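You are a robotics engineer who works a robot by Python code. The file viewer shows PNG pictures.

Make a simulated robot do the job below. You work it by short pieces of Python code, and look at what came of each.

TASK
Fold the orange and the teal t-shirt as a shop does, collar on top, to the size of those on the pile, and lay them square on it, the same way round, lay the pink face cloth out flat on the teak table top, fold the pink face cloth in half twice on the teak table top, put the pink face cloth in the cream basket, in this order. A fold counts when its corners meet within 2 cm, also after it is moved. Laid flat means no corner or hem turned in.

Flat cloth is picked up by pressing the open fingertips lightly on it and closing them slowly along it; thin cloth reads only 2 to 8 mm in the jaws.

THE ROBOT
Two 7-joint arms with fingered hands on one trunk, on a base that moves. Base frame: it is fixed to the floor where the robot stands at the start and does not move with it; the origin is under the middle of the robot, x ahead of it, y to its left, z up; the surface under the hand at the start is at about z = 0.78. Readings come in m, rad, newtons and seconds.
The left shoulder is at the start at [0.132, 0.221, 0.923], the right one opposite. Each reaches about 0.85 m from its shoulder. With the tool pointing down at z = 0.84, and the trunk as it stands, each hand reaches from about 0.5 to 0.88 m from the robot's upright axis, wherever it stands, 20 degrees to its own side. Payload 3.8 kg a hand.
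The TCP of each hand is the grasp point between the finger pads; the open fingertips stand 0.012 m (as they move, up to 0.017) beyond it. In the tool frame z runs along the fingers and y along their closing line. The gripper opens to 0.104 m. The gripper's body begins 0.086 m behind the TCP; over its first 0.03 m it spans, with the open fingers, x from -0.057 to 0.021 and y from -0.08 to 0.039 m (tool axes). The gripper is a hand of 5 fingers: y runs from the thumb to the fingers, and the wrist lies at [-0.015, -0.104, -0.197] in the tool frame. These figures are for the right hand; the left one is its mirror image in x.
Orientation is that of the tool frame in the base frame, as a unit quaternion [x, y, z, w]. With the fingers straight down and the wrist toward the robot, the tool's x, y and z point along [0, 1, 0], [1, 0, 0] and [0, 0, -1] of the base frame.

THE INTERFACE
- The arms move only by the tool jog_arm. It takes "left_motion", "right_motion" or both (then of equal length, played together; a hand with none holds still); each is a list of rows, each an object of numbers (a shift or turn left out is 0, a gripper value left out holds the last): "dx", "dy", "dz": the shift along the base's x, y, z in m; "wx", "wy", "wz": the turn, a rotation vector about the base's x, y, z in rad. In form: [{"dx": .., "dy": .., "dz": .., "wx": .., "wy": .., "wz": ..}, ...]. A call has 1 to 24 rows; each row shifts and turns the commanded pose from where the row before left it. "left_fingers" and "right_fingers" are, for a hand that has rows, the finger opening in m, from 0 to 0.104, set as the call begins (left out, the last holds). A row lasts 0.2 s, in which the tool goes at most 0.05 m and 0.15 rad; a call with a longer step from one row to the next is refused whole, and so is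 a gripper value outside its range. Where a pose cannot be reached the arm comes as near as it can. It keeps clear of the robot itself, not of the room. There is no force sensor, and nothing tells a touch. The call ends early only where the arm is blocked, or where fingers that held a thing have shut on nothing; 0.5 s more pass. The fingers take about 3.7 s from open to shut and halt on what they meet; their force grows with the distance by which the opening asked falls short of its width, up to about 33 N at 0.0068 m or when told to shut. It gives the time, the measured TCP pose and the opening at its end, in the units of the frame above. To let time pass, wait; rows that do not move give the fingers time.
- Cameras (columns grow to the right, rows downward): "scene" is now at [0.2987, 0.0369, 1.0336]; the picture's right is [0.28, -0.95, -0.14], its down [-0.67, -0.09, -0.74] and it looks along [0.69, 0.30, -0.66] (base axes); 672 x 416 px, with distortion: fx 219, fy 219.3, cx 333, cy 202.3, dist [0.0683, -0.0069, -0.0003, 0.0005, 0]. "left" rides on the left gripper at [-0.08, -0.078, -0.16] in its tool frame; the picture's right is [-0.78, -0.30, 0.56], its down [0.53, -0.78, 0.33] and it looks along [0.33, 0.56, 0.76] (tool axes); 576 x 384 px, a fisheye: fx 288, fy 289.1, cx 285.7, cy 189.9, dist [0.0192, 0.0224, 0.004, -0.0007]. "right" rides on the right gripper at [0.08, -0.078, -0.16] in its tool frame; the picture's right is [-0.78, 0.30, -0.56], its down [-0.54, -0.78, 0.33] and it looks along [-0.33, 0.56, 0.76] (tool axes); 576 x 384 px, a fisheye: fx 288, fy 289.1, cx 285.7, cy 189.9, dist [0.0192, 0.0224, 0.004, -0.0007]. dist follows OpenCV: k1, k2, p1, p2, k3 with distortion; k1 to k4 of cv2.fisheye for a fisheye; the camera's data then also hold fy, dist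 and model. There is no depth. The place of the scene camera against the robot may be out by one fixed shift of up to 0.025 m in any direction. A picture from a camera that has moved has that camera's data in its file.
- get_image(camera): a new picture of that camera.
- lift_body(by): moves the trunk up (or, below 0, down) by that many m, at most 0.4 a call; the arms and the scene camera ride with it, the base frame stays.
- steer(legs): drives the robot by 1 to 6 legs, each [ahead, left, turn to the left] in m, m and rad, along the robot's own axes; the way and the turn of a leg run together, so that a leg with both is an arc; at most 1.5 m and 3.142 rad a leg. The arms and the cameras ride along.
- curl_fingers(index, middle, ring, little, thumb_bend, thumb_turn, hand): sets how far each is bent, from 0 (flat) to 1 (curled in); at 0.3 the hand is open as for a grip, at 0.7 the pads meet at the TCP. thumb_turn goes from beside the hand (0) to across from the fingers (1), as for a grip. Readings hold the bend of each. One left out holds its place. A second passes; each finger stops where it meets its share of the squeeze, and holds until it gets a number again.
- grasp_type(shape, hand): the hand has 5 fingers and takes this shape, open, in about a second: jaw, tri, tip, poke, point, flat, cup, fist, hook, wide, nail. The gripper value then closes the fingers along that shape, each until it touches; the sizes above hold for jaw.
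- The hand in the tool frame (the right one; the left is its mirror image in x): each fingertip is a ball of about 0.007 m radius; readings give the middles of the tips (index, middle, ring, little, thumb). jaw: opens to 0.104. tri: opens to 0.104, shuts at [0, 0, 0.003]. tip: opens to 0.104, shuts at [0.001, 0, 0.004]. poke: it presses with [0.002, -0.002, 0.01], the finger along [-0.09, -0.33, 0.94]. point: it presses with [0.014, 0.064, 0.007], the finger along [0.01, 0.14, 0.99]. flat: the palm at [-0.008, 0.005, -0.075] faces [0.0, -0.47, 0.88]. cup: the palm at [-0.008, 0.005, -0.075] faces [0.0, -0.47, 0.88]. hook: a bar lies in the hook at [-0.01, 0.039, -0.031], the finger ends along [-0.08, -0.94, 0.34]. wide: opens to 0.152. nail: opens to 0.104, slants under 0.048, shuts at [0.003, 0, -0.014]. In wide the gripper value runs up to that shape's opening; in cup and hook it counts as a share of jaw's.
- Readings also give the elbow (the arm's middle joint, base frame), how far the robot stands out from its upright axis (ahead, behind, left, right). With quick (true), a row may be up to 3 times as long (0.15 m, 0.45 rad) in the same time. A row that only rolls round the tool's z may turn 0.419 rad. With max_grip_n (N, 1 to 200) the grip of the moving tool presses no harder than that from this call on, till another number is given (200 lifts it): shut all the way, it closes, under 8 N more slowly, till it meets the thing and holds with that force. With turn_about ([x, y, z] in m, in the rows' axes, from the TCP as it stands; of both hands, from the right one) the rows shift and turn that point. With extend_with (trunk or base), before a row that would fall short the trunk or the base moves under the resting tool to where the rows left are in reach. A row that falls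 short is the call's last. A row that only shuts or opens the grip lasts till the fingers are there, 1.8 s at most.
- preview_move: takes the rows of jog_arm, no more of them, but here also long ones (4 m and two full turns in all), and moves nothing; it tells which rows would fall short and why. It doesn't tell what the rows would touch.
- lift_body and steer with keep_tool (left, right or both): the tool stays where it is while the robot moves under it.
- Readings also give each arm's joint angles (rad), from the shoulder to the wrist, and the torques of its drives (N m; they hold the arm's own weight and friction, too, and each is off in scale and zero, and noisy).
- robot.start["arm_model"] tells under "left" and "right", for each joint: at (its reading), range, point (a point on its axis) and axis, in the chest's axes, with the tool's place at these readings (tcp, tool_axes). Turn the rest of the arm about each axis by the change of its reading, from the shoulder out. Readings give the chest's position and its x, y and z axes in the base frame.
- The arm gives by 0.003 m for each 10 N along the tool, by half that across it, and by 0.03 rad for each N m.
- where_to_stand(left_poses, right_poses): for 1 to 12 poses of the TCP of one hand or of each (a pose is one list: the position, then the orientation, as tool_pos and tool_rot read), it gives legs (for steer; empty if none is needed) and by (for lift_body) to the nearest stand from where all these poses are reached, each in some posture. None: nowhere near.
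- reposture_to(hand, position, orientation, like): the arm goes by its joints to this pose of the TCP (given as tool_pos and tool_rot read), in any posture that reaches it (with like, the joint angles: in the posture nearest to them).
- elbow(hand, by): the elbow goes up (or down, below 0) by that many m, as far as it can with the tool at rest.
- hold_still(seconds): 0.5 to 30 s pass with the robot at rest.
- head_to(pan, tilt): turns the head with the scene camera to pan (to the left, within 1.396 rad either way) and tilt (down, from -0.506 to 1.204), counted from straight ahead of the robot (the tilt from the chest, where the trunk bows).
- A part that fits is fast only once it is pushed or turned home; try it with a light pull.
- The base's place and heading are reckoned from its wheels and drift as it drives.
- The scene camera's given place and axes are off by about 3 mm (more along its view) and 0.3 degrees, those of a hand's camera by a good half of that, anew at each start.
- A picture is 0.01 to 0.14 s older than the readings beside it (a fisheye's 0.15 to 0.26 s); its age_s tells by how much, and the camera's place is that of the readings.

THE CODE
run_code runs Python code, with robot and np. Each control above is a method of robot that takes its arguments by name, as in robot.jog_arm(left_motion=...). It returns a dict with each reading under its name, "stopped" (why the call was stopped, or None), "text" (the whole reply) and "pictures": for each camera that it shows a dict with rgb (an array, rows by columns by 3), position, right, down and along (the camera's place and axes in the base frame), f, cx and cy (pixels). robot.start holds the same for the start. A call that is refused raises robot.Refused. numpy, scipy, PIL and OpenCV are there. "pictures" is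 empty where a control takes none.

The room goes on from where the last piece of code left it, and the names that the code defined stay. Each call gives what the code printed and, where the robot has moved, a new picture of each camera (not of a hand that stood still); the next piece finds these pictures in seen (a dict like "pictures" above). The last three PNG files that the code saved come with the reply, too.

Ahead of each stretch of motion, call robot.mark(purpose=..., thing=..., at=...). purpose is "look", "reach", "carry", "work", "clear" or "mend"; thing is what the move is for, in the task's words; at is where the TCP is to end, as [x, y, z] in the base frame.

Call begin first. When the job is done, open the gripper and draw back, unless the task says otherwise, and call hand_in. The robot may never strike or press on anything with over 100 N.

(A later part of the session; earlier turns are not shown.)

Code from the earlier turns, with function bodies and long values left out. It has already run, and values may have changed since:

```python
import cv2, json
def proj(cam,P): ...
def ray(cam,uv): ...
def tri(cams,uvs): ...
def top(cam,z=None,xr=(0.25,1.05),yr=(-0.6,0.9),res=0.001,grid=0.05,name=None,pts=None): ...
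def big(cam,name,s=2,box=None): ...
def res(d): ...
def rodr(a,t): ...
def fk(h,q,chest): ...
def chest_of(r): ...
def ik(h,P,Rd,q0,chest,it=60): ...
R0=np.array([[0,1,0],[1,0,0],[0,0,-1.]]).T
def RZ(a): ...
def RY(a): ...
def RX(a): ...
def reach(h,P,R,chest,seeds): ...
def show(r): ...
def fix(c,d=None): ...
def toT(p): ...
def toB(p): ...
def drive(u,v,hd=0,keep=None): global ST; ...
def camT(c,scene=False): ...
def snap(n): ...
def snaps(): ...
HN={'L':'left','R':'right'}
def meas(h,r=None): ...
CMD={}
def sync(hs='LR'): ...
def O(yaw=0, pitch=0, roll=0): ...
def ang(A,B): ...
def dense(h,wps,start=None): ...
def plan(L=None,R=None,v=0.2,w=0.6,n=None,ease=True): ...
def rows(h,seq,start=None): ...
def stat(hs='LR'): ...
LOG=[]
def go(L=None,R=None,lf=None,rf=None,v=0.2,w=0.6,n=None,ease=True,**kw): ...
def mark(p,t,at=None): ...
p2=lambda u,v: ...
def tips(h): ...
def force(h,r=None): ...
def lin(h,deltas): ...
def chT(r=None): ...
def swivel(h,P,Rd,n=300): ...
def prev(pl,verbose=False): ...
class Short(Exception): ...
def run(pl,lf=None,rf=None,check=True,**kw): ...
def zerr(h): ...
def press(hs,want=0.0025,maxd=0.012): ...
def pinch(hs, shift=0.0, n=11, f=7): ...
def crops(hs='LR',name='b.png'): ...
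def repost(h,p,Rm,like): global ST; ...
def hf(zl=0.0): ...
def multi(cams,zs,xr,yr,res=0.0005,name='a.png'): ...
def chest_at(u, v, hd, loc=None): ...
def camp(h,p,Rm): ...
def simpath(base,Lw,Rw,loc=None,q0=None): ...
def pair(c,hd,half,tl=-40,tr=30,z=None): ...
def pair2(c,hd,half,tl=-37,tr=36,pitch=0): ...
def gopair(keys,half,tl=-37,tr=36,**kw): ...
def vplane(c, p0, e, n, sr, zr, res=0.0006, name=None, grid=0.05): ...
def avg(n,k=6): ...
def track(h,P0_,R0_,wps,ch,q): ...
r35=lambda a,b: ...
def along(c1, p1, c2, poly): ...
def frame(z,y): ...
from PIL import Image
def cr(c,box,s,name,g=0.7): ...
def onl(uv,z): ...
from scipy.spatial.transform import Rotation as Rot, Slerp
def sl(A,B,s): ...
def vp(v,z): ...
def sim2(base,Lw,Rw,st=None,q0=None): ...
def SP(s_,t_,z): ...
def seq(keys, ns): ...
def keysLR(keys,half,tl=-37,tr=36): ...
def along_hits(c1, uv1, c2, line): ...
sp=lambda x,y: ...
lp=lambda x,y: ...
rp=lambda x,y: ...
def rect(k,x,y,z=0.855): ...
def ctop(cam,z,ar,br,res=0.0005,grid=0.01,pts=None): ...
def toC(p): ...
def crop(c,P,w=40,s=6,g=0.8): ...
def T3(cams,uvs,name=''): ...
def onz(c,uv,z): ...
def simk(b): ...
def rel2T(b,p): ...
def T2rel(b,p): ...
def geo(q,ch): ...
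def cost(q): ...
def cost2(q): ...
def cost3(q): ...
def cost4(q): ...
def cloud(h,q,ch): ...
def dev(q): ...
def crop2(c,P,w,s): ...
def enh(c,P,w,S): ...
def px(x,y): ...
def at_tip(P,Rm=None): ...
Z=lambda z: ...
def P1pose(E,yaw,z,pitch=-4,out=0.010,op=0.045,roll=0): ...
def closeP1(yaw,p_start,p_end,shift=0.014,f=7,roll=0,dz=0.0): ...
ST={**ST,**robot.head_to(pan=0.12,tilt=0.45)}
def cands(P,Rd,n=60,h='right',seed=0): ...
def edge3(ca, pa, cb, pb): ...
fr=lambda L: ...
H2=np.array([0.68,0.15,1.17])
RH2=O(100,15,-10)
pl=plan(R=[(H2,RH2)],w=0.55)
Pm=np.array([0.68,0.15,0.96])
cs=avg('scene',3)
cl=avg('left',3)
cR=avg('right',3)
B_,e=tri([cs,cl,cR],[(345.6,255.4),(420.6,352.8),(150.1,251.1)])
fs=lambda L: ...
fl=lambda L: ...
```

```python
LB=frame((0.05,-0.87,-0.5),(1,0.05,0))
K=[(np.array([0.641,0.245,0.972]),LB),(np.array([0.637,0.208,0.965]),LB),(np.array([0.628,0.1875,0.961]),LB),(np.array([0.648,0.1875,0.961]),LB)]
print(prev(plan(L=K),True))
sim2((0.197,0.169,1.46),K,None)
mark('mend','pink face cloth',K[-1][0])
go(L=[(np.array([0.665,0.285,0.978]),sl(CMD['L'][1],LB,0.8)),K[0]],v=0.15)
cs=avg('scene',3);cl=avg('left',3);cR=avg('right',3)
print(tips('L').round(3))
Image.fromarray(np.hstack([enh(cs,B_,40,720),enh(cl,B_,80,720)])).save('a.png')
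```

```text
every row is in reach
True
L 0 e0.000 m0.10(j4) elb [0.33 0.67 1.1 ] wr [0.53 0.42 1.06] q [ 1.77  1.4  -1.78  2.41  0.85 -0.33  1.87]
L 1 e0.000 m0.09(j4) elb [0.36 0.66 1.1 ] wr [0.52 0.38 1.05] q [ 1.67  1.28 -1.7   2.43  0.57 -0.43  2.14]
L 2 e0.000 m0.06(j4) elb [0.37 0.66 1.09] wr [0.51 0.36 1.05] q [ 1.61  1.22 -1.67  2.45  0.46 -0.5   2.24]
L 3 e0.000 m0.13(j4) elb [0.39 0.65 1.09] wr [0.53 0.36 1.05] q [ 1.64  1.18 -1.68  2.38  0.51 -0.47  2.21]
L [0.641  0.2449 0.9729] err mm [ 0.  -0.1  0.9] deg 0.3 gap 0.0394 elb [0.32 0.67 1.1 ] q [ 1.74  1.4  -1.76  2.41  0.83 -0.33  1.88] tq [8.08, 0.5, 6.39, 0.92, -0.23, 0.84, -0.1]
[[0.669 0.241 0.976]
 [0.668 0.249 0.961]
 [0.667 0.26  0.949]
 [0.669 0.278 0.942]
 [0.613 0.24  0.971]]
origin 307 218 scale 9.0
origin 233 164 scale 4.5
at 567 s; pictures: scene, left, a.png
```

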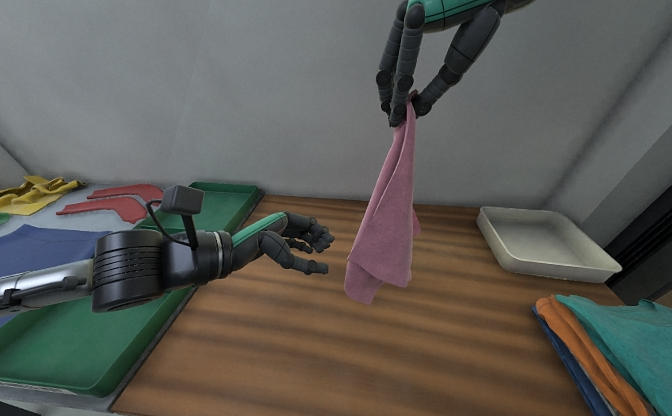

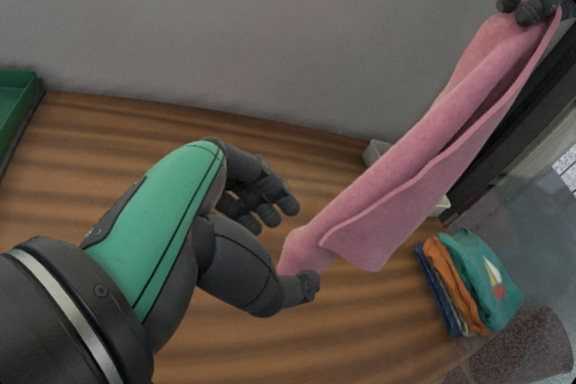

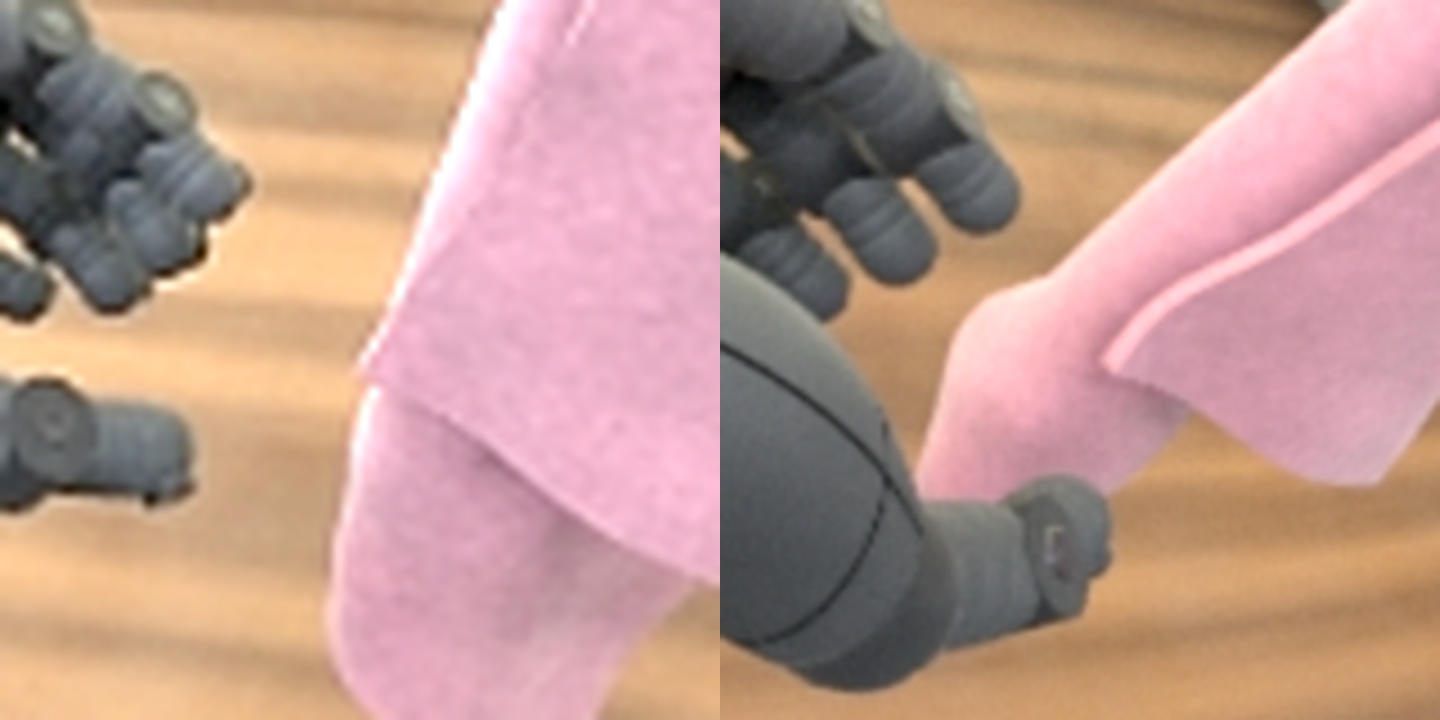

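```python
fs=lambda L:[(307+x/9-0.45,218+y/9-0.45) for x,y in L]
fl=lambda L:[(233+(x-720)/4.5-0.4,164+y/4.5-0.4) for x,y in L]
print('B',tri([cs,cl],fs([(360,372)])+fl([(1105,367)])))
print('index',tri([cs,cl],fs([(210,183)])+fl([(980,197)])),'thumb',tri([cs,cl],fs([(152,452)])+fl([(1068,520)])))
print('free edge');edge3(cs,fs([(385,335),(410,290),(450,240),(500,175),(540,100),(575,30)]),cl,fl([(1105,365),(1150,305),(1200,275),(1280,240),(1360,180),(1440,125)]))
print('low edge');edge3(cs,fs([(420,400),(480,440),(560,505),(640,552),(715,582)]),cl,fl([(1105,370),(1150,383),(1200,410),(1260,450),(1320,482),(1380,485)]))
print('ridge');edge3(cs,fs([(350,470),(370,400),(420,240),(470,80)]),cl,fl([(960,400),(1050,330),(1100,280),(1200,200),(1300,120),(1400,40)]))
```

```text
B (array([0.64635298, 0.21062192, 0.95460541]), [0.0011, 0.0011])
index (array([0.66517719, 0.24133169, 0.97921872]), [0.0001, 0.0001]) thumb (array([0.61017947, 0.24184179, 0.97462832]), [0.0019, 0.0019])
free edge
[0.651 0.207 0.959] [0.0, 0.0] 0.4
[0.654 0.203 0.968] [0.0, 0.0] 1.3
[0.652 0.196 0.984] [0.0, 0.0] 2.6
[0.652 0.188 1.001] [0.0, 0.0] 3.8
[0.651 0.182 1.02 ] [0.0, 0.0] 5.0
[0.657 0.178 1.023] [0.006, 0.006] 5.0
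low edge
[0.634 0.199 0.962] [0.0, 0.0] 2.0
[0.631 0.188 0.957] [0.0, 0.0] 2.6
[0.62  0.174 0.957] [0.0004, 0.0004] 4.0
[0.625 0.159 0.941] [0.0014, 0.0014] 4.0
[0.631 0.144 0.926] [0.0013, 0.0013] 3.9
ridge
[0.664 0.213 0.905] [0.0033, 0.0033] 0.0
[0.666 0.21  0.921] [0.0001, 0.0001] 0.4
[0.665 0.202 0.969] [0.0, 0.0] 2.5
[0.662 0.194 1.013] [0.0, 0.0] 4.3
at 567 s; pictures: none, as the robot has not moved
```

```python
LC=frame((0.05,-0.91,-0.41),(1,0.05,0))
ix=np.array(ST['left_fingertips'][0])
def viaix(p,Rm=LC): return (np.array(p)-Rm@ix,Rm)
K=[viaix((0.661,0.228,0.953)),viaix((0.657,0.208,0.947)),viaix((0.650,0.190,0.949)),viaix((0.647,0.180,0.967))]
print([k[0].round(3) for k in K])
mark('mend','pink face cloth',K[-1][0])
go(L=K,v=0.05)
cs=avg('scene',2);cl=avg('left',2)
Image.fromarray(np.hstack([enh(cs,B_,40,720),enh(cl,CMD['L'][0],80,720)])).save('a.png')
```

```text
[array([0.633, 0.232, 0.949]), array([0.629, 0.212, 0.943]), array([0.622, 0.194, 0.945]), array([0.619, 0.184, 0.963])]
L [0.6192 0.1836 0.9642] err mm [-0.1 -0.4  0.8] deg 0.2 gap 0.0394 elb [0.37 0.66 1.08] q [ 1.47  1.24 -1.59  2.47  0.29 -0.44  2.38] tq [8.42, 1.9, 6.21, 1.59, -0.43, 0.56, -0.11]
origin 307 217 scale 9.0
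origin 210 162 scale 4.5
at 569 s; pictures: scene, left, a.png
```

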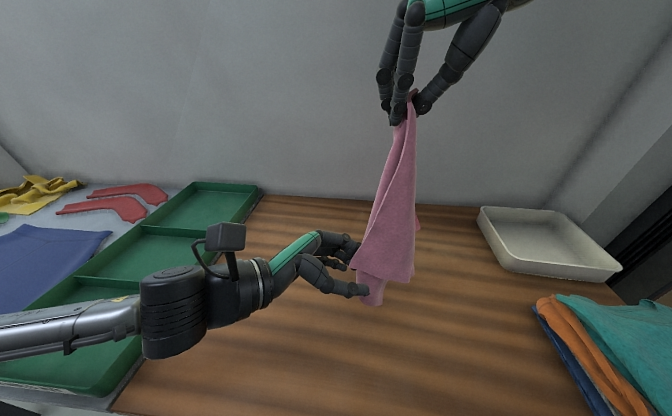

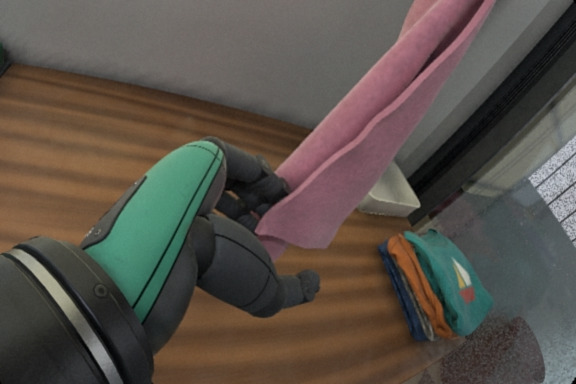

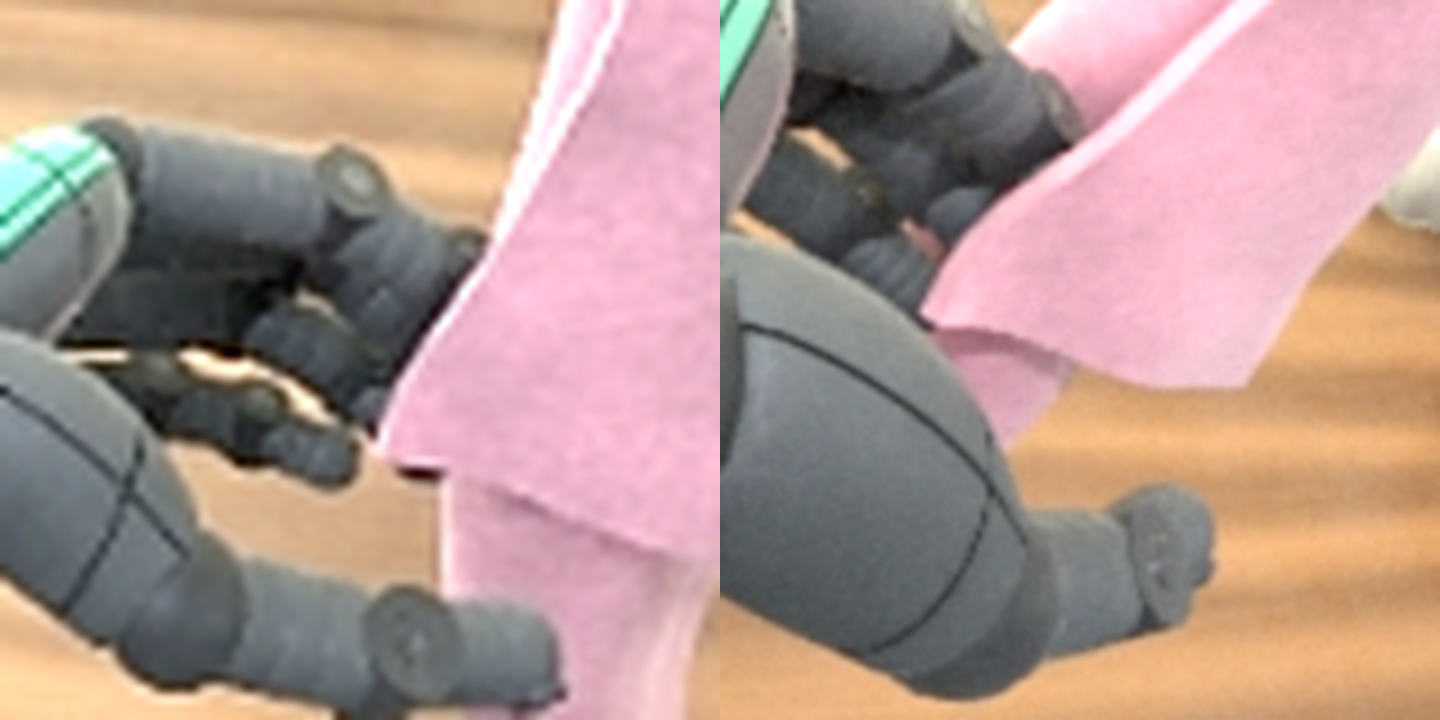

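```python
fs=lambda L:[(307+x/9-0.45,217+y/9-0.45) for x,y in L]
fl=lambda L:[(210+(x-720)/4.5-0.4,162+y/4.5-0.4) for x,y in L]
print('B',tri([cs,cl],fs([(378,450)])+fl([(922,315)])))
print('free edge');edge3(cs,fs([(405,385),(445,325),(490,265),(525,190),(570,110)]),cl,fl([(922,315),(950,250),(1000,205),(1090,145),(1170,75),(1250,5)]))
print(tips('L').round(3))
```

```text
B (array([0.62936878, 0.20595739, 0.95632515]), [0.0011, 0.0011])
free edge
[0.638 0.202 0.962] [0.0, 0.0] 0.9
[0.641 0.196 0.976] [0.0, 0.0] 2.2
[0.641 0.189 0.991] [0.0, 0.0] 3.3
[0.642 0.184 1.009] [0.0, 0.0] 4.4
[0.65  0.177 1.016] [0.0034, 0.0034] 5.0
[[0.647 0.18  0.968]
 [0.646 0.186 0.952]
 [0.646 0.196 0.939]
 [0.647 0.214 0.93 ]
 [0.591 0.179 0.963]]
at 569 s; pictures: none, as the robot has not moved
```

```python
y=LC[:,1]
d=(0.024*y+np.array([0,-0.004,0.002]))/8
run({'L':lin('L',[d]*8+[[0,0,0]]*4)},lf=0,max_grip_n=7,check=False)
print(ST['left_fingertips'])
cs=avg('scene',2);cl=avg('left',2)
Image.fromarray(np.hstack([enh(cs,B_,40,720),enh(cl,CMD['L'][0],80,720)])).save('a.png')
```

```text
L [0.6435 0.1817 0.9659] err mm [0.3 0.4 0.4] deg 0.1 gap 0.0 elb [0.38 0.65 1.08] q [ 1.5   1.19 -1.59  2.38  0.36 -0.42  2.34] tq [8.61, 1.48, 6.62, 1.58, -0.46, 0.51, -0.04]
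[[-0.0055, 0.0039, 0.0054], [0.0117, 0.0027, 0.0038], [0.0265, 0.0007, 0.0006], [0.0434, 0.0023, -0.0122], [-0.0005, -0.01, 0.0043]]
origin 307 217 scale 9.0
origin 210 162 scale 4.5
at 573 s; pictures: scene, left, a.png
```

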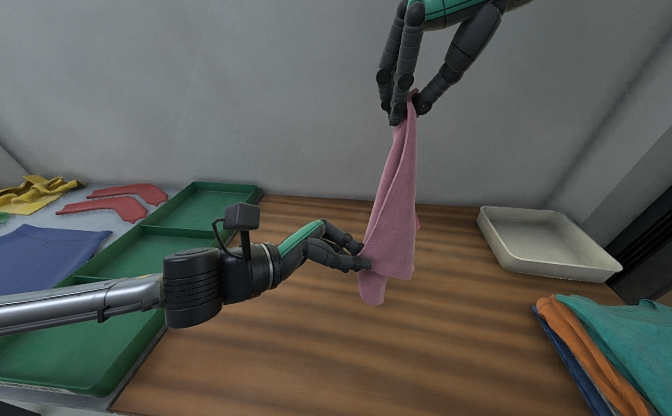

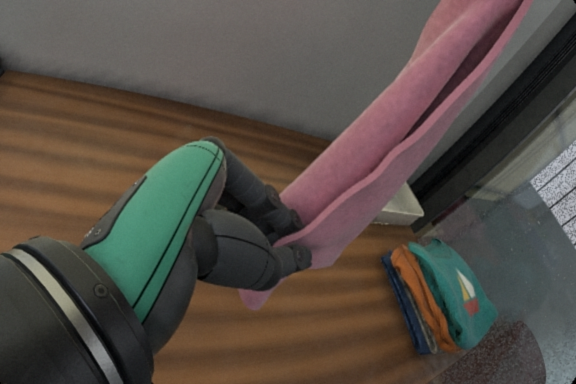

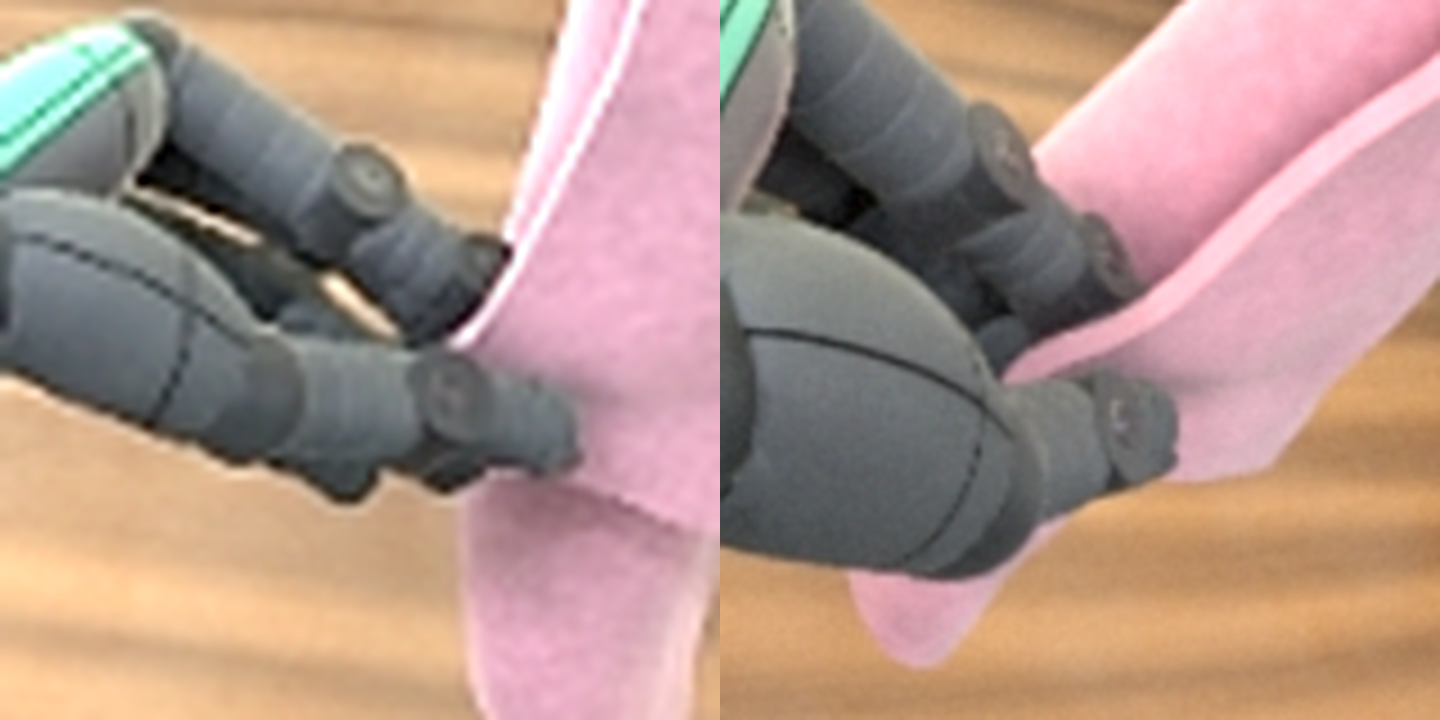

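```python
RE=O(10,15,8);LE=O(-10,15,-8)
R0c,L0c=CMD['R'],CMD['L']
m0=(R0c[0]+L0c[0])/2;d0=L0c[0]-R0c[0]
m1=np.array([0.85,0.065,1.075]);d1=np.array([0,0.217,0.010])
WL=[];WR=[]
for s in (0.25,0.5,0.75,1):
    m=m0+(m1-m0)*s+Z(0.025*np.sin(np.pi*s));d=d0/np.linalg.norm(d0)*np.sin((1-s)*1.47)+d1/np.linalg.norm(d1)*np.sin(s*1.47);d*= (0.208+0.009*s)/np.linalg.norm(d)
    WL.append((m+d/2,sl(L0c[1],LE,s)));WR.append((m-d/2,sl(R0c[1],RE,s)))
pl=plan(L=WL,R=WR,v=0.15,w=0.5);print(len(pl['R']),prev(pl,True))
for a,b in list(zip(pl['L'],pl['R']))[::2]: print(a[0].round(3),b[0].round(3),np.linalg.norm(a[0]-b[0]).round(3),np.linalg.norm(camp('L',*a)-camp('R',*b)).round(3),'Lcam-Rtcp',np.linalg.norm(camp('L',*a)-b[0]).round(3))
sim2((0.197,0.169,1.46),WL,WR)
print({k:v for k,v in ST.items() if 'stand' in k or 'chest' in k or 'out' in k})
```

```text
every row is in reach
18 True
[0.651 0.184 0.97 ] [0.687 0.14  1.172] 0.21 0.327 Lcam-Rtcp 0.2
[0.669 0.188 0.982] [0.705 0.116 1.176] 0.21 0.322 Lcam-Rtcp 0.21
[0.692 0.192 0.997] [0.725 0.089 1.177] 0.21 0.311 Lcam-Rtcp 0.219
[0.717 0.196 1.013] [0.746 0.061 1.173] 0.211 0.295 Lcam-Rtcp 0.23
[0.743 0.197 1.03 ] [0.768 0.033 1.163] 0.213 0.274 Lcam-Rtcp 0.241
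[0.771 0.196 1.045] [0.79  0.008 1.146] 0.213 0.246 Lcam-Rtcp 0.249
[0.797 0.192 1.058] [ 0.81  -0.012  1.124] 0.215 0.215 Lcam-Rtcp 0.258
[0.821 0.186 1.069] [ 0.828 -0.028  1.101] 0.216 0.185 Lcam-Rtcp 0.263
[0.841 0.177 1.077] [ 0.844 -0.039  1.08 ] 0.217 0.157 Lcam-Rtcp 0.268
L 0 e0.000 m0.26(j4) elb [0.41 0.64 1.12] wr [0.57 0.35 1.1 ] q [ 1.87  1.09 -1.74  2.25  0.84 -0.52  1.9 ]
L 1 e0.000 m0.46(j4) elb [0.44 0.61 1.17] wr [0.62 0.33 1.16] q [ 2.07  0.92 -1.77  2.05  1.13 -0.67  1.56]
L 2 e0.000 m0.71(j4) elb [0.47 0.56 1.2 ] wr [0.66 0.3  1.21] q [ 2.17  0.71 -1.78  1.81  1.25 -0.8   1.3 ]
L 3 e0.000 m0.76(j1) elb [0.5  0.5  1.22] wr [0.71 0.24 1.24] q [ 2.21  0.46 -1.8   1.5   1.31 -0.9   1.07]
R 0 e0.000 m0.57(j5) elb [ 0.46 -0.26  1.2 ] wr [ 0.69 -0.07  1.33] q [ 2.19  0.9  -1.5   1.6   2.29 -1.1  -0.6 ]
R 1 e0.000 m0.73(j1) elb [ 0.43 -0.28  1.19] wr [ 0.68 -0.11  1.32] q [ 2.24  1.   -1.6   1.62  2.11 -0.99 -0.3 ]
R 2 e0.000 m0.70(j1) elb [ 0.42 -0.29  1.19] wr [ 0.69 -0.12  1.28] q [ 2.27  1.05 -1.75  1.66  1.83 -0.86  0.1 ]
R 3 e0.000 m0.67(j3) elb [ 0.43 -0.28  1.19] wr [ 0.71 -0.11  1.23] q [ 2.27  1.02 -1.89  1.66  1.49 -0.81  0.62]
{'stands out': [0.54, 0.36, 0.54, 0.47], 'chest position': [0.1902, 0.2017, 1.1175], 'chest axes': [[0.965, 0.188, -0.1829], [-0.1913, 0.9815, 0.0], [0.1795, 0.035, 0.9831]], "right joints allow a turn about the tool's z of": [4.014, -1.396], "left joints allow a turn about the tool's z of": [6.283, -2.793]}
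at 573 s; pictures: scene
```

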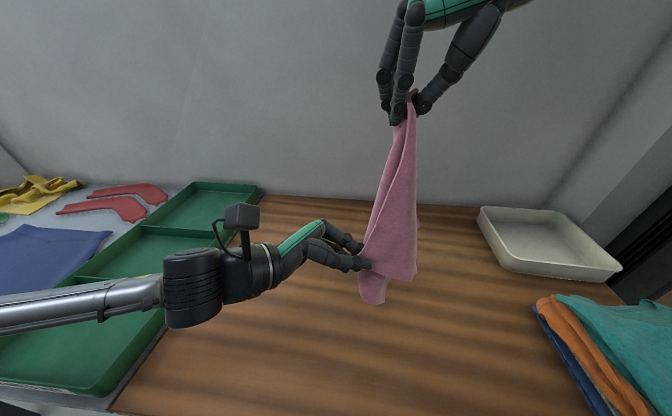

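```python
mark('carry','pink face cloth',WL[-1][0])
run(pl)
print(ST['left_fingertips'],ST['right_fingertips'])
cs=avg('scene',3)
Image.fromarray(enh(cs,np.array([0.85,0.065,0.97]),80,880)).save('a.png')
```

```text
L [0.8506 0.1733 1.0808] err mm [ 0.6 -0.1  0.8] deg 0.3 gap 0.0 elb [0.5  0.5  1.23] q [ 2.22  0.45 -1.82  1.5   1.31 -0.9   1.08] tq [15.52, 1.02, 7.25, -2.75, -0.71, 0.64, 0.04]
R [ 0.8503 -0.0431  1.0709] err mm [0.3 0.3 0.9] deg 0.2 gap 0.0 elb [ 0.43 -0.28  1.19] q [ 2.29  1.01 -1.92  1.66  1.49 -0.8   0.63] tq [19.47, -3.48, 7.96, -1.84, -0.44, 1.03, 0.09]
[[-0.0074, 0.0042, 0.0051], [0.0117, 0.0027, 0.0038], [0.0265, 0.0007, 0.0006], [0.0434, 0.0023, -0.0122], [-0.0009, -0.0107, 0.0035]] [[0.0058, 0.0031, 0.0042], [-0.011, 0.0017, 0.0051], [-0.0276, -0.0004, -0.0001], [-0.043, 0.0015, -0.0126], [-0.0011, -0.0102, 0.0037]]
origin 339 109 scale 5.5
at 577 s; pictures: scene, right, left, a.png
```

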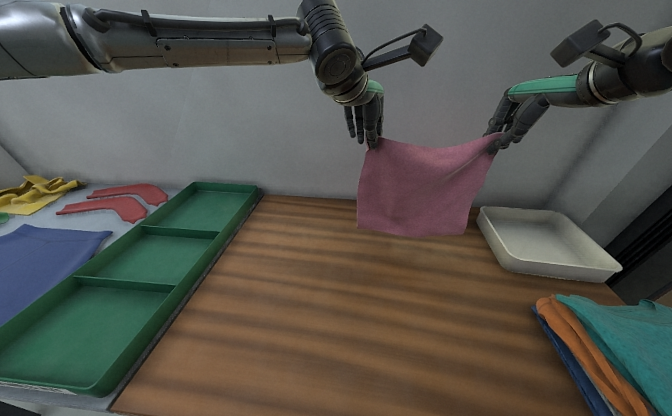

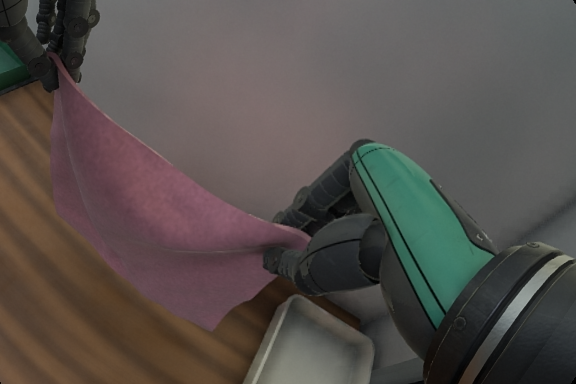

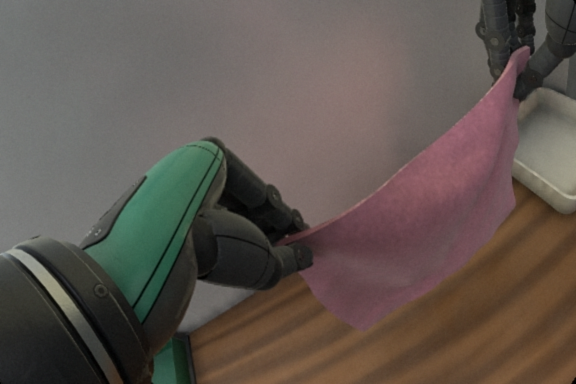

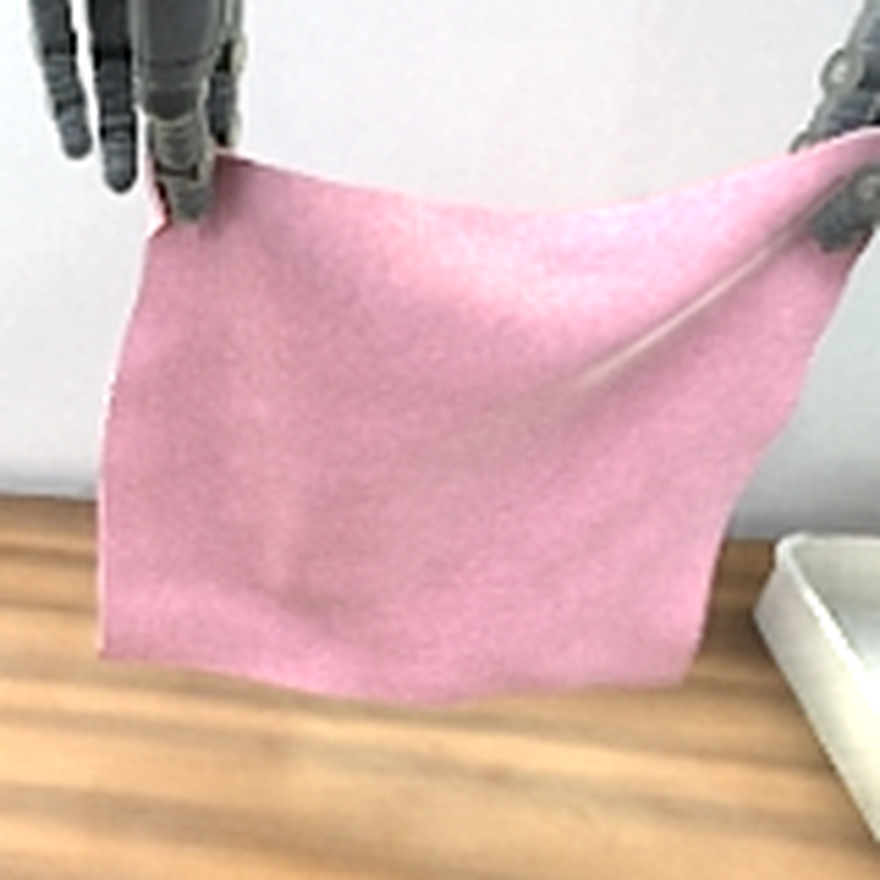

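```python
RE=O(10,22,8);LE=O(-10,22,-8)
def two(u,z,vc=0.065,sep=0.229,du=0.0,dz=-0.008,p=22,yw=10,ro=8):
    return (np.array([u,vc+sep/2,z]),O(-yw,p,-ro)),(np.array([u+du,vc-sep/2,z+dz]),O(yw,p,ro))
K=[two(0.835,1.03,sep=0.225,dz=-0.012,p=17),two(0.79,0.965,du=0.002,dz=-0.012,p=20),two(0.745,0.90,du=0.004,dz=-0.010)]
mark('carry','pink face cloth',[0.52,0.18,0.81])
go(L=[k[0] for k in K],R=[k[1] for k in K],v=0.14)
drive(0.02,0.169,0);sync()
ST={**ST,**robot.head_to(pan=-0.1,tilt=0.78)}
stat()
cs=avg('scene',3)
Image.fromarray(cv2.resize(cs['rgb'],None,fx=2,fy=2,interpolation=cv2.INTER_CUBIC)).save('s.png')
```

```text
L [0.745  0.18   0.9007] err mm [0.  0.5 0.7] deg 0.1 gap 0.0 elb [0.5  0.55 1.15] q [ 1.97  0.64 -2.    2.08  0.43 -0.98  1.8 ] tq [12.68, -0.47, 7.38, -0.67, -0.86, -0.08, -0.01]
R [ 0.7502 -0.0497  0.8906] err mm [ 1.2 -0.2  0.6] deg 0.4 gap 0.0 elb [ 0.35 -0.33  1.11] q [ 1.96  1.39 -2.04  2.18  0.51 -0.56  1.29] tq [12.16, -1.37, 7.65, 0.18, -0.4, 0.66, 0.01]
base [0.025 0.169 0.   ] -0.32 None
L [0.5673 0.1665 0.9006] err mm [-0.4 -0.   0.4] deg 0.0 gap 0.0 elb [0.33 0.54 1.15] q [ 1.97  0.64 -2.    2.08  0.43 -0.98  1.79] tq [12.79, -0.08, 7.4, -0.71, -0.88, -0.1, -0.01]
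R [ 0.5661 -0.0631  0.8902] err mm [-0.4 -0.   0.4] deg 0.0 gap 0.0 elb [ 0.16 -0.34  1.11] q [ 1.96  1.39 -2.04  2.18  0.5  -0.56  1.3 ] tq [12.69, -1.21, 7.62, 0.34, -0.55, 0.56, 0.06]
at 584 s; pictures: scene, right, left, s.png
```

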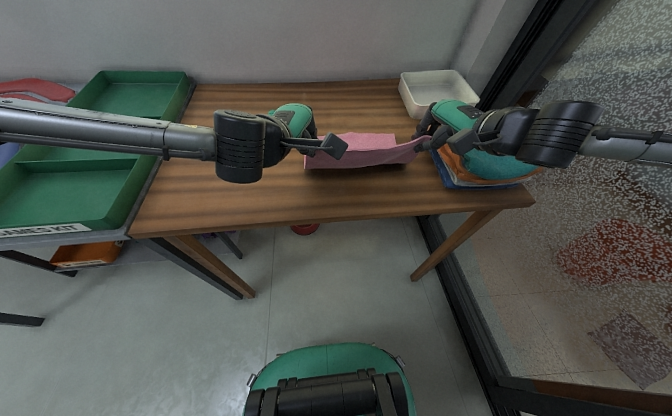

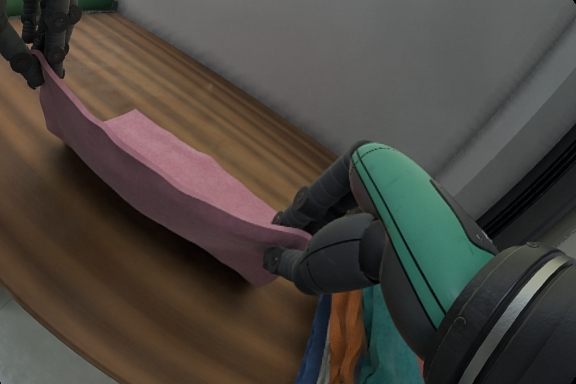

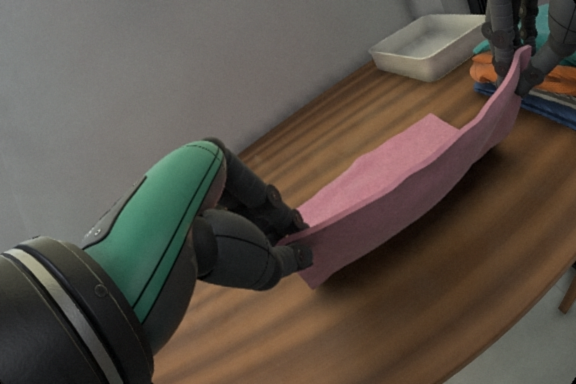

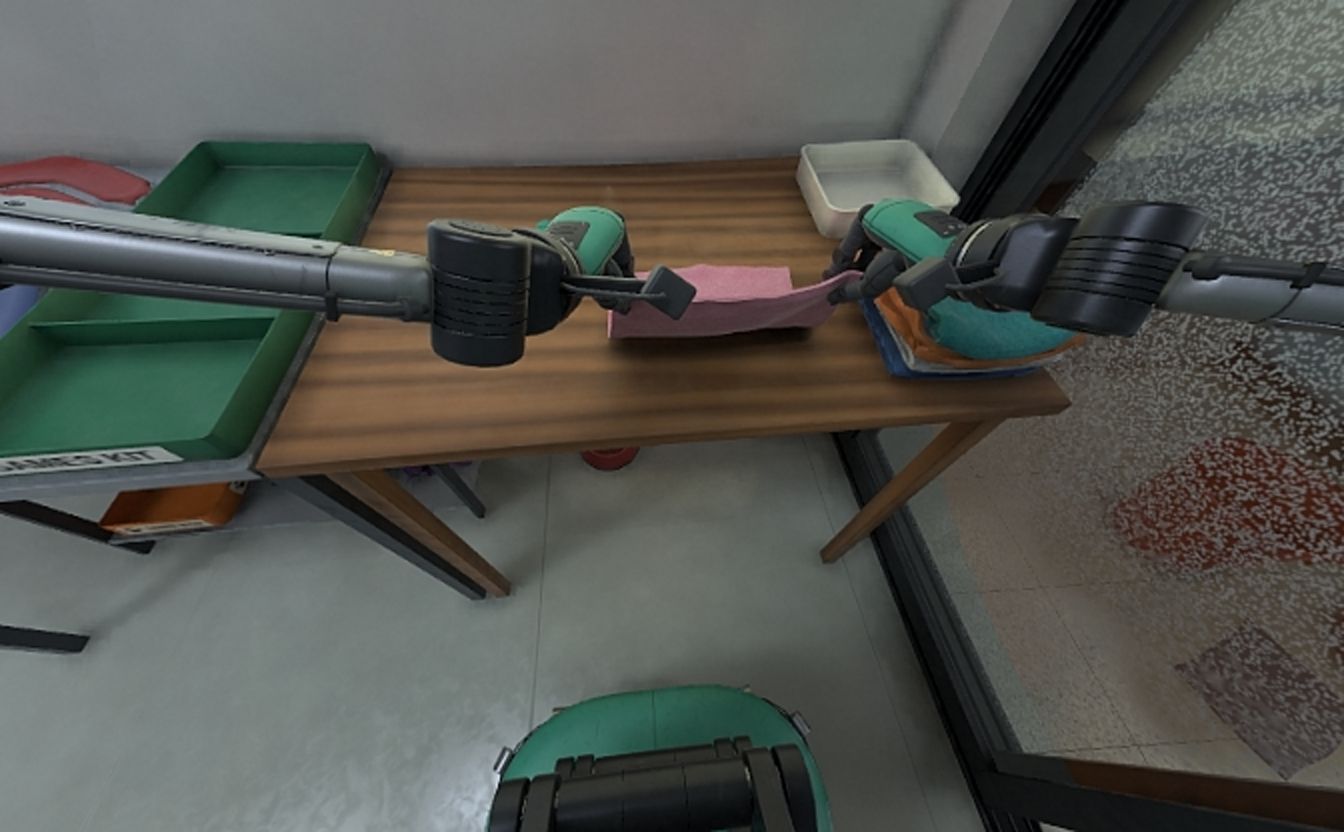

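```python
cl=avg('left',2);cR=avg('right',2)
a=top(cs,0.781,(0.40,0.85),(-0.25,0.30),0.0008,0.02);b=top(cl,0.781,(0.40,0.85),(-0.25,0.30),0.0008,0.02);c=top(cR,0.781,(0.40,0.85),(-0.25,0.30),0.0008,0.02)
Image.fromarray(a).save('a.png');Image.fromarray(np.hstack([b,c])).save('b.png')
B0=(0.025,0.169,-0.32);ch=chest_at(*B0)
k=two(0.515,0.807,vc=0.058,du=0.012,dz=0,p=30)
sim2(B0,[k[0],two(0.47,0.83,p=30)[0]],[k[1],two(0.47,0.83,p=30)[1]])
print(ST['chest position'],ST['chest axes'])
for q,el,m in sorted(cands(k[1][0],k[1][1],60),key=lambda x:x[1][2]): 
    if q[5]<0 and q[0]>-0.5: print(q.round(2),el.round(2),round(m,2))
```

```text
L 0 e0.000 m0.36(j4) elb [0.33 0.54 1.08] wr [0.34 0.25 0.92] q [ 1.68  0.62 -2.13  2.15 -0.13 -1.21  2.06]
L 1 e0.000 m0.18(j4) elb [0.33 0.55 1.08] wr [0.29 0.25 0.95] q [ 1.71  0.67 -2.14  2.34 -0.13 -1.34  2.04]
R 0 e0.000 m0.32(j4) elb [ 0.15 -0.34  1.08] wr [ 0.35 -0.13  0.92] q [ 1.59  1.41 -2.04  2.2  -0.45 -0.56  1.99]
R 1 e0.000 m0.11(j4) elb [ 0.11 -0.35  1.09] wr [ 0.29 -0.12  0.94] q [ 1.57  1.57 -2.07  2.4  -0.48 -0.61  1.92]
[0.0147, 0.1723, 1.1175] [[0.9696, 0.1629, -0.1827], [-0.1657, 0.9862, 0.0001], [0.1802, 0.0302, 0.9832]]
[-0.05  0.04  0.23  2.2   0.66 -0.92 -0.42] [ 0.04 -0.07  0.82] 0.32
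[ 0.05 -0.29  0.38  2.2   0.61 -1.11 -0.72] [0.07 0.02 0.83] 0.11
[-0.11  0.4   0.1   2.2   0.62 -0.72 -0.06] [ 0.03 -0.17  0.85] 0.32
[-0.12  0.47  0.07  2.2   0.6  -0.68  0.03] [ 0.03 -0.19  0.85] 0.32
[-0.1   0.94 -0.13  2.2   0.28 -0.49  0.72] [ 0.06 -0.29  0.93] 0.32
[-0.06  1.06 -0.21  2.2   0.14 -0.47  0.96] [ 0.07 -0.31  0.96] 0.32
[ 0.06  1.22 -0.38  2.2  -0.06 -0.46  1.3 ] [ 0.1  -0.32  1.  ] 0.32
[ 0.17  1.29 -0.52  2.2  -0.16 -0.47  1.46] [ 0.11 -0.33  1.02] 0.32
[ 0.99  1.42 -1.41  2.2  -0.37 -0.52  1.83] [ 0.14 -0.34  1.06] 0.32
[ 0.99  1.42 -1.41  2.2  -0.37 -0.52  1.83] [ 0.14 -0.34  1.06] 0.32
[ 1.94  1.35 -2.42  2.2  -0.51 -0.59  2.11] [ 0.17 -0.34  1.1 ] 0.14
at 584 s; pictures: a.png, b.png
```

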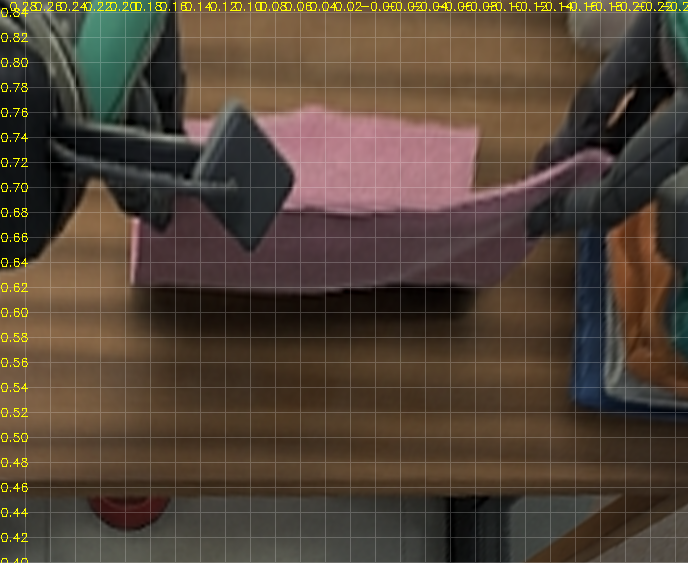

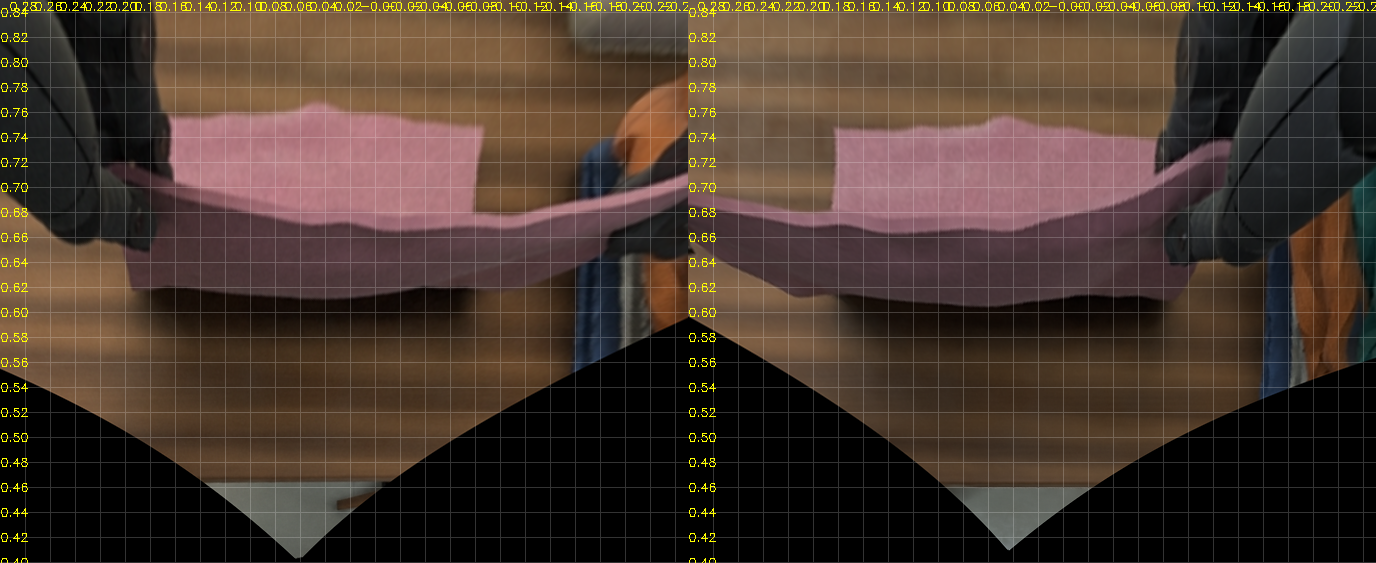

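```python
LE=O(-12,30,-8);RE=O(0,30,4)
mark('work','pink face cloth',[0.516,0.168,0.808])
pl=plan(L=[(np.array([0.538,0.168,0.853]),sl(CMD['L'][1],LE,0.55)),(np.array([0.516,0.169,0.808]),LE)],R=[(np.array([0.541,-0.063,0.847]),sl(CMD['R'][1],RE,0.55)),(np.array([0.522,-0.063,0.808]),RE)],v=0.09)
run(pl)
mark('clear','pink face cloth',[0.52,0.168,0.89])
ds=[[0,0,0.001],[-0.002,0,0.001],[-0.005,0,0.001],[-0.008,0,0.001],[-0.010,0,0.001],[-0.010,0,0.003],[-0.006,0,0.010]]
pl={h:lin(h,ds) for h in 'LR'}
sv=dict(CMD)
for h in 'LR': CMD[h]=pl[h][-1]
p2=plan(L=[(np.array([0.485,0.169,0.86]),O(-12,22,-6)),(np.array([0.54,0.168,0.895]),O(-12,10,-3))],R=[(np.array([0.49,-0.063,0.86]),O(3,22,4)),(np.array([0.54,-0.063,0.895]),O(8,10,2))],v=0.13)
CMD.update(sv)
run({h:pl[h]+p2[h] for h in 'LR'},lf=0.043,rf=0.043)
robot.hold_still(seconds=1.0)
cs=avg('scene',4);cl=avg('left',3);cR=avg('right',3)
ims=[top(c,0.782,(0.44,0.80),(-0.13,0.23),0.00075,0.02) for c in (cs,cl,cR)]
Image.fromarray(np.hstack(ims)).save('a.png')
```

```text
L [0.5147 0.1689 0.808 ] err mm [-1.3 -0.1  0. ] deg 0.3 gap 0.0 elb [0.33 0.54 1.08] q [ 1.68  0.64 -2.12  2.15 -0.14 -1.17  2.04] tq [12.06, -0.27, 6.56, 1.23, -0.88, -0.28, -0.05]
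R [ 0.5213 -0.0625  0.8081] err mm [-0.7  0.5  0.1] deg 0.2 gap 0.0 elb [ 0.17 -0.33  1.08] q [ 1.59  1.34 -2.07  2.28 -0.33 -0.92  1.92] tq [10.76, 0.24, 5.9, 1.57, -1.03, -0.54, 0.06]
L [0.5393 0.1681 0.8955] err mm [-0.7  0.1  0.5] deg 0.5 gap 0.043 elb [0.34 0.53 1.16] q [ 1.99  0.6  -1.92  2.06  0.78 -1.07  1.57] tq [12.95, 0.5, 7.41, -0.88, -0.89, -0.04, 0.04]
R [ 0.5391 -0.063   0.8955] err mm [-0.9  0.   0.5] deg 0.1 gap 0.0423 elb [ 0.17 -0.33  1.12] q [ 1.94  1.34 -1.9   2.22  0.85 -0.86  1.03] tq [12.52, -0.96, 7.48, 0.11, -0.58, 0.77, 0.03]
at 590 s; pictures: scene, right, left, a.png
```

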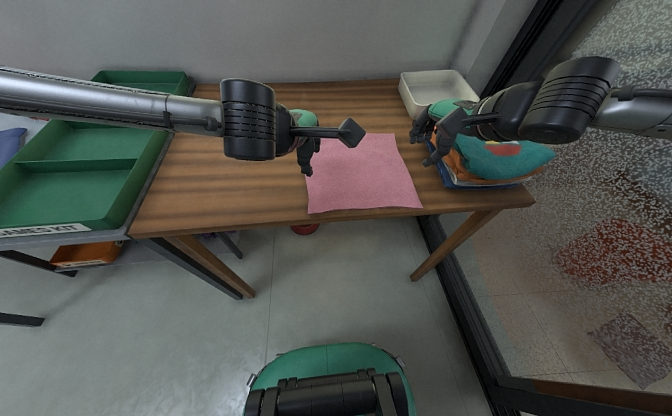

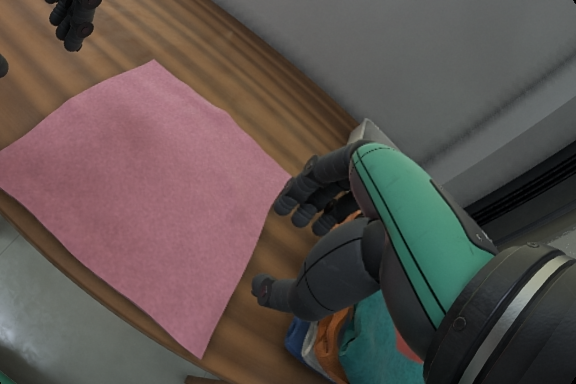

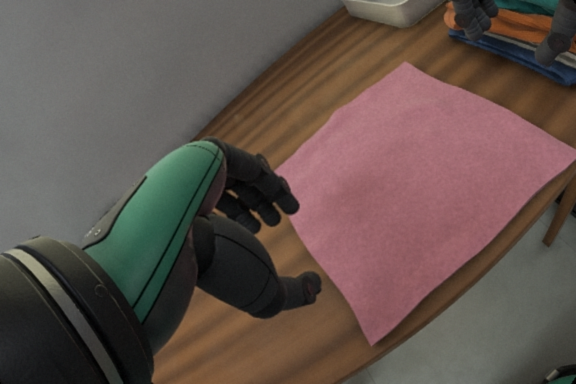

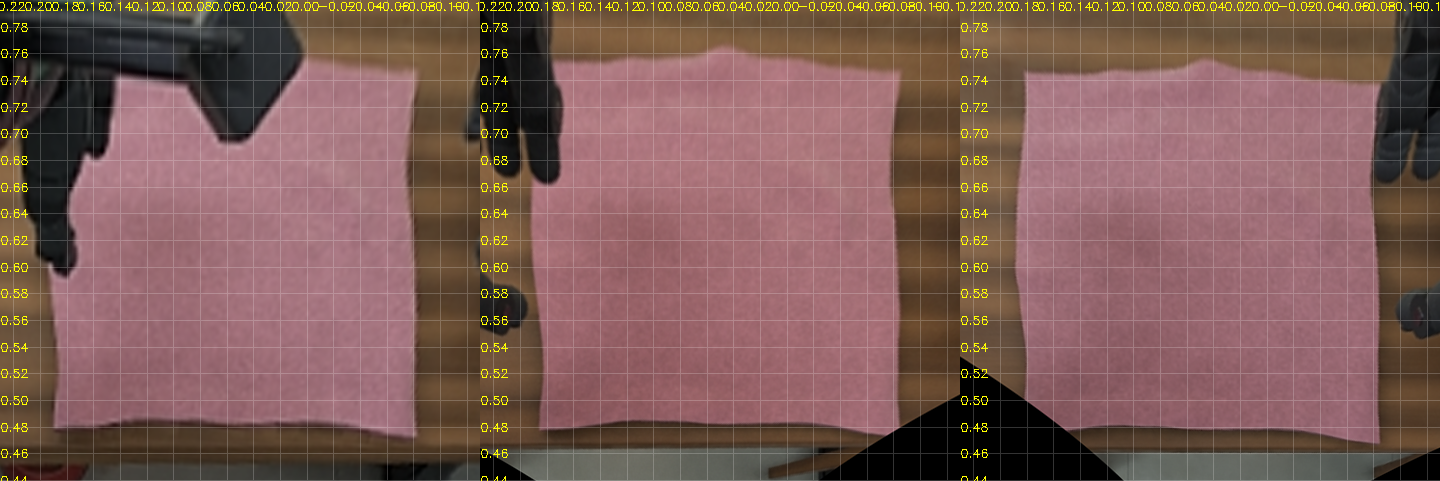

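```python
stat()
print(len(LOG),[k for k in LOG[-1].keys()])
def ypr(Rm):
    M=Rm@R0.T;y,p,r=Rot.from_matrix(M).as_euler('ZYX',degrees=True);return np.round([y,-p,r],0)
tk=[k for k in LOG[-1] if 'time' in k][0]
for i,r in enumerate(LOG):
    if 340<r[tk]<470:
        s='%d t%.1f '%(i,r[tk])
        for h in 'LR':
            if HN[h]+'_tool_pos' in r:
                p,Rm=meas(h,r);s+=' %s %s %s g%.3f'%(h,p.round(3),ypr(Rm),r[HN[h]+'_finger_gap'])
        print(s)
```

```text
L [0.5393 0.1681 0.8955] err mm [-0.7  0.1  0.5] deg 0.5 gap 0.043 elb [0.34 0.53 1.16] q [ 1.99  0.6  -1.92  2.06  0.78 -1.07  1.57] tq [12.95, 0.5, 7.41, -0.88, -0.89, -0.04, 0.04]
R [ 0.5391 -0.063   0.8955] err mm [-0.9  0.   0.5] deg 0.1 gap 0.0423 elb [ 0.17 -0.33  1.12] q [ 1.94  1.34 -1.9   2.22  0.85 -0.86  1.03] tq [12.52, -0.96, 7.48, 0.11, -0.58, 0.77, 0.03]
185 ['stopped', 'text', 't', 'left_tool_pos', 'left_tool_rot', 'left_finger_gap', 'left_shape', 'left_bend', 'left_fingertips', 'left_joint angles', 'left_joint torques', 'left_elbow', 'right_tool_pos', 'right_tool_rot', 'right_finger_gap', 'right_shape', 'right_bend', 'right_fingertips', 'right_joint angles', 'right_joint torques', 'right_elbow', "left joints allow a turn about the tool's z of", "right joints allow a turn about the tool's z of", 'trunk travel left (down, up)', 'robot x, y, heading', 'stands out', 'chest position', 'chest axes', 'head pan, tilt']
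Traceback (most recent call last):
  File "code259", line 5, in <module>
    tk=[k for k in LOG[-1] if 'time' in k][0]
       ~~~~~~~~~~~~~~~~~~~~~~~~~~~~~~~~~~~^^^
IndexError: list index out of range
at 590 s; pictures: none, as the robot has not moved
```

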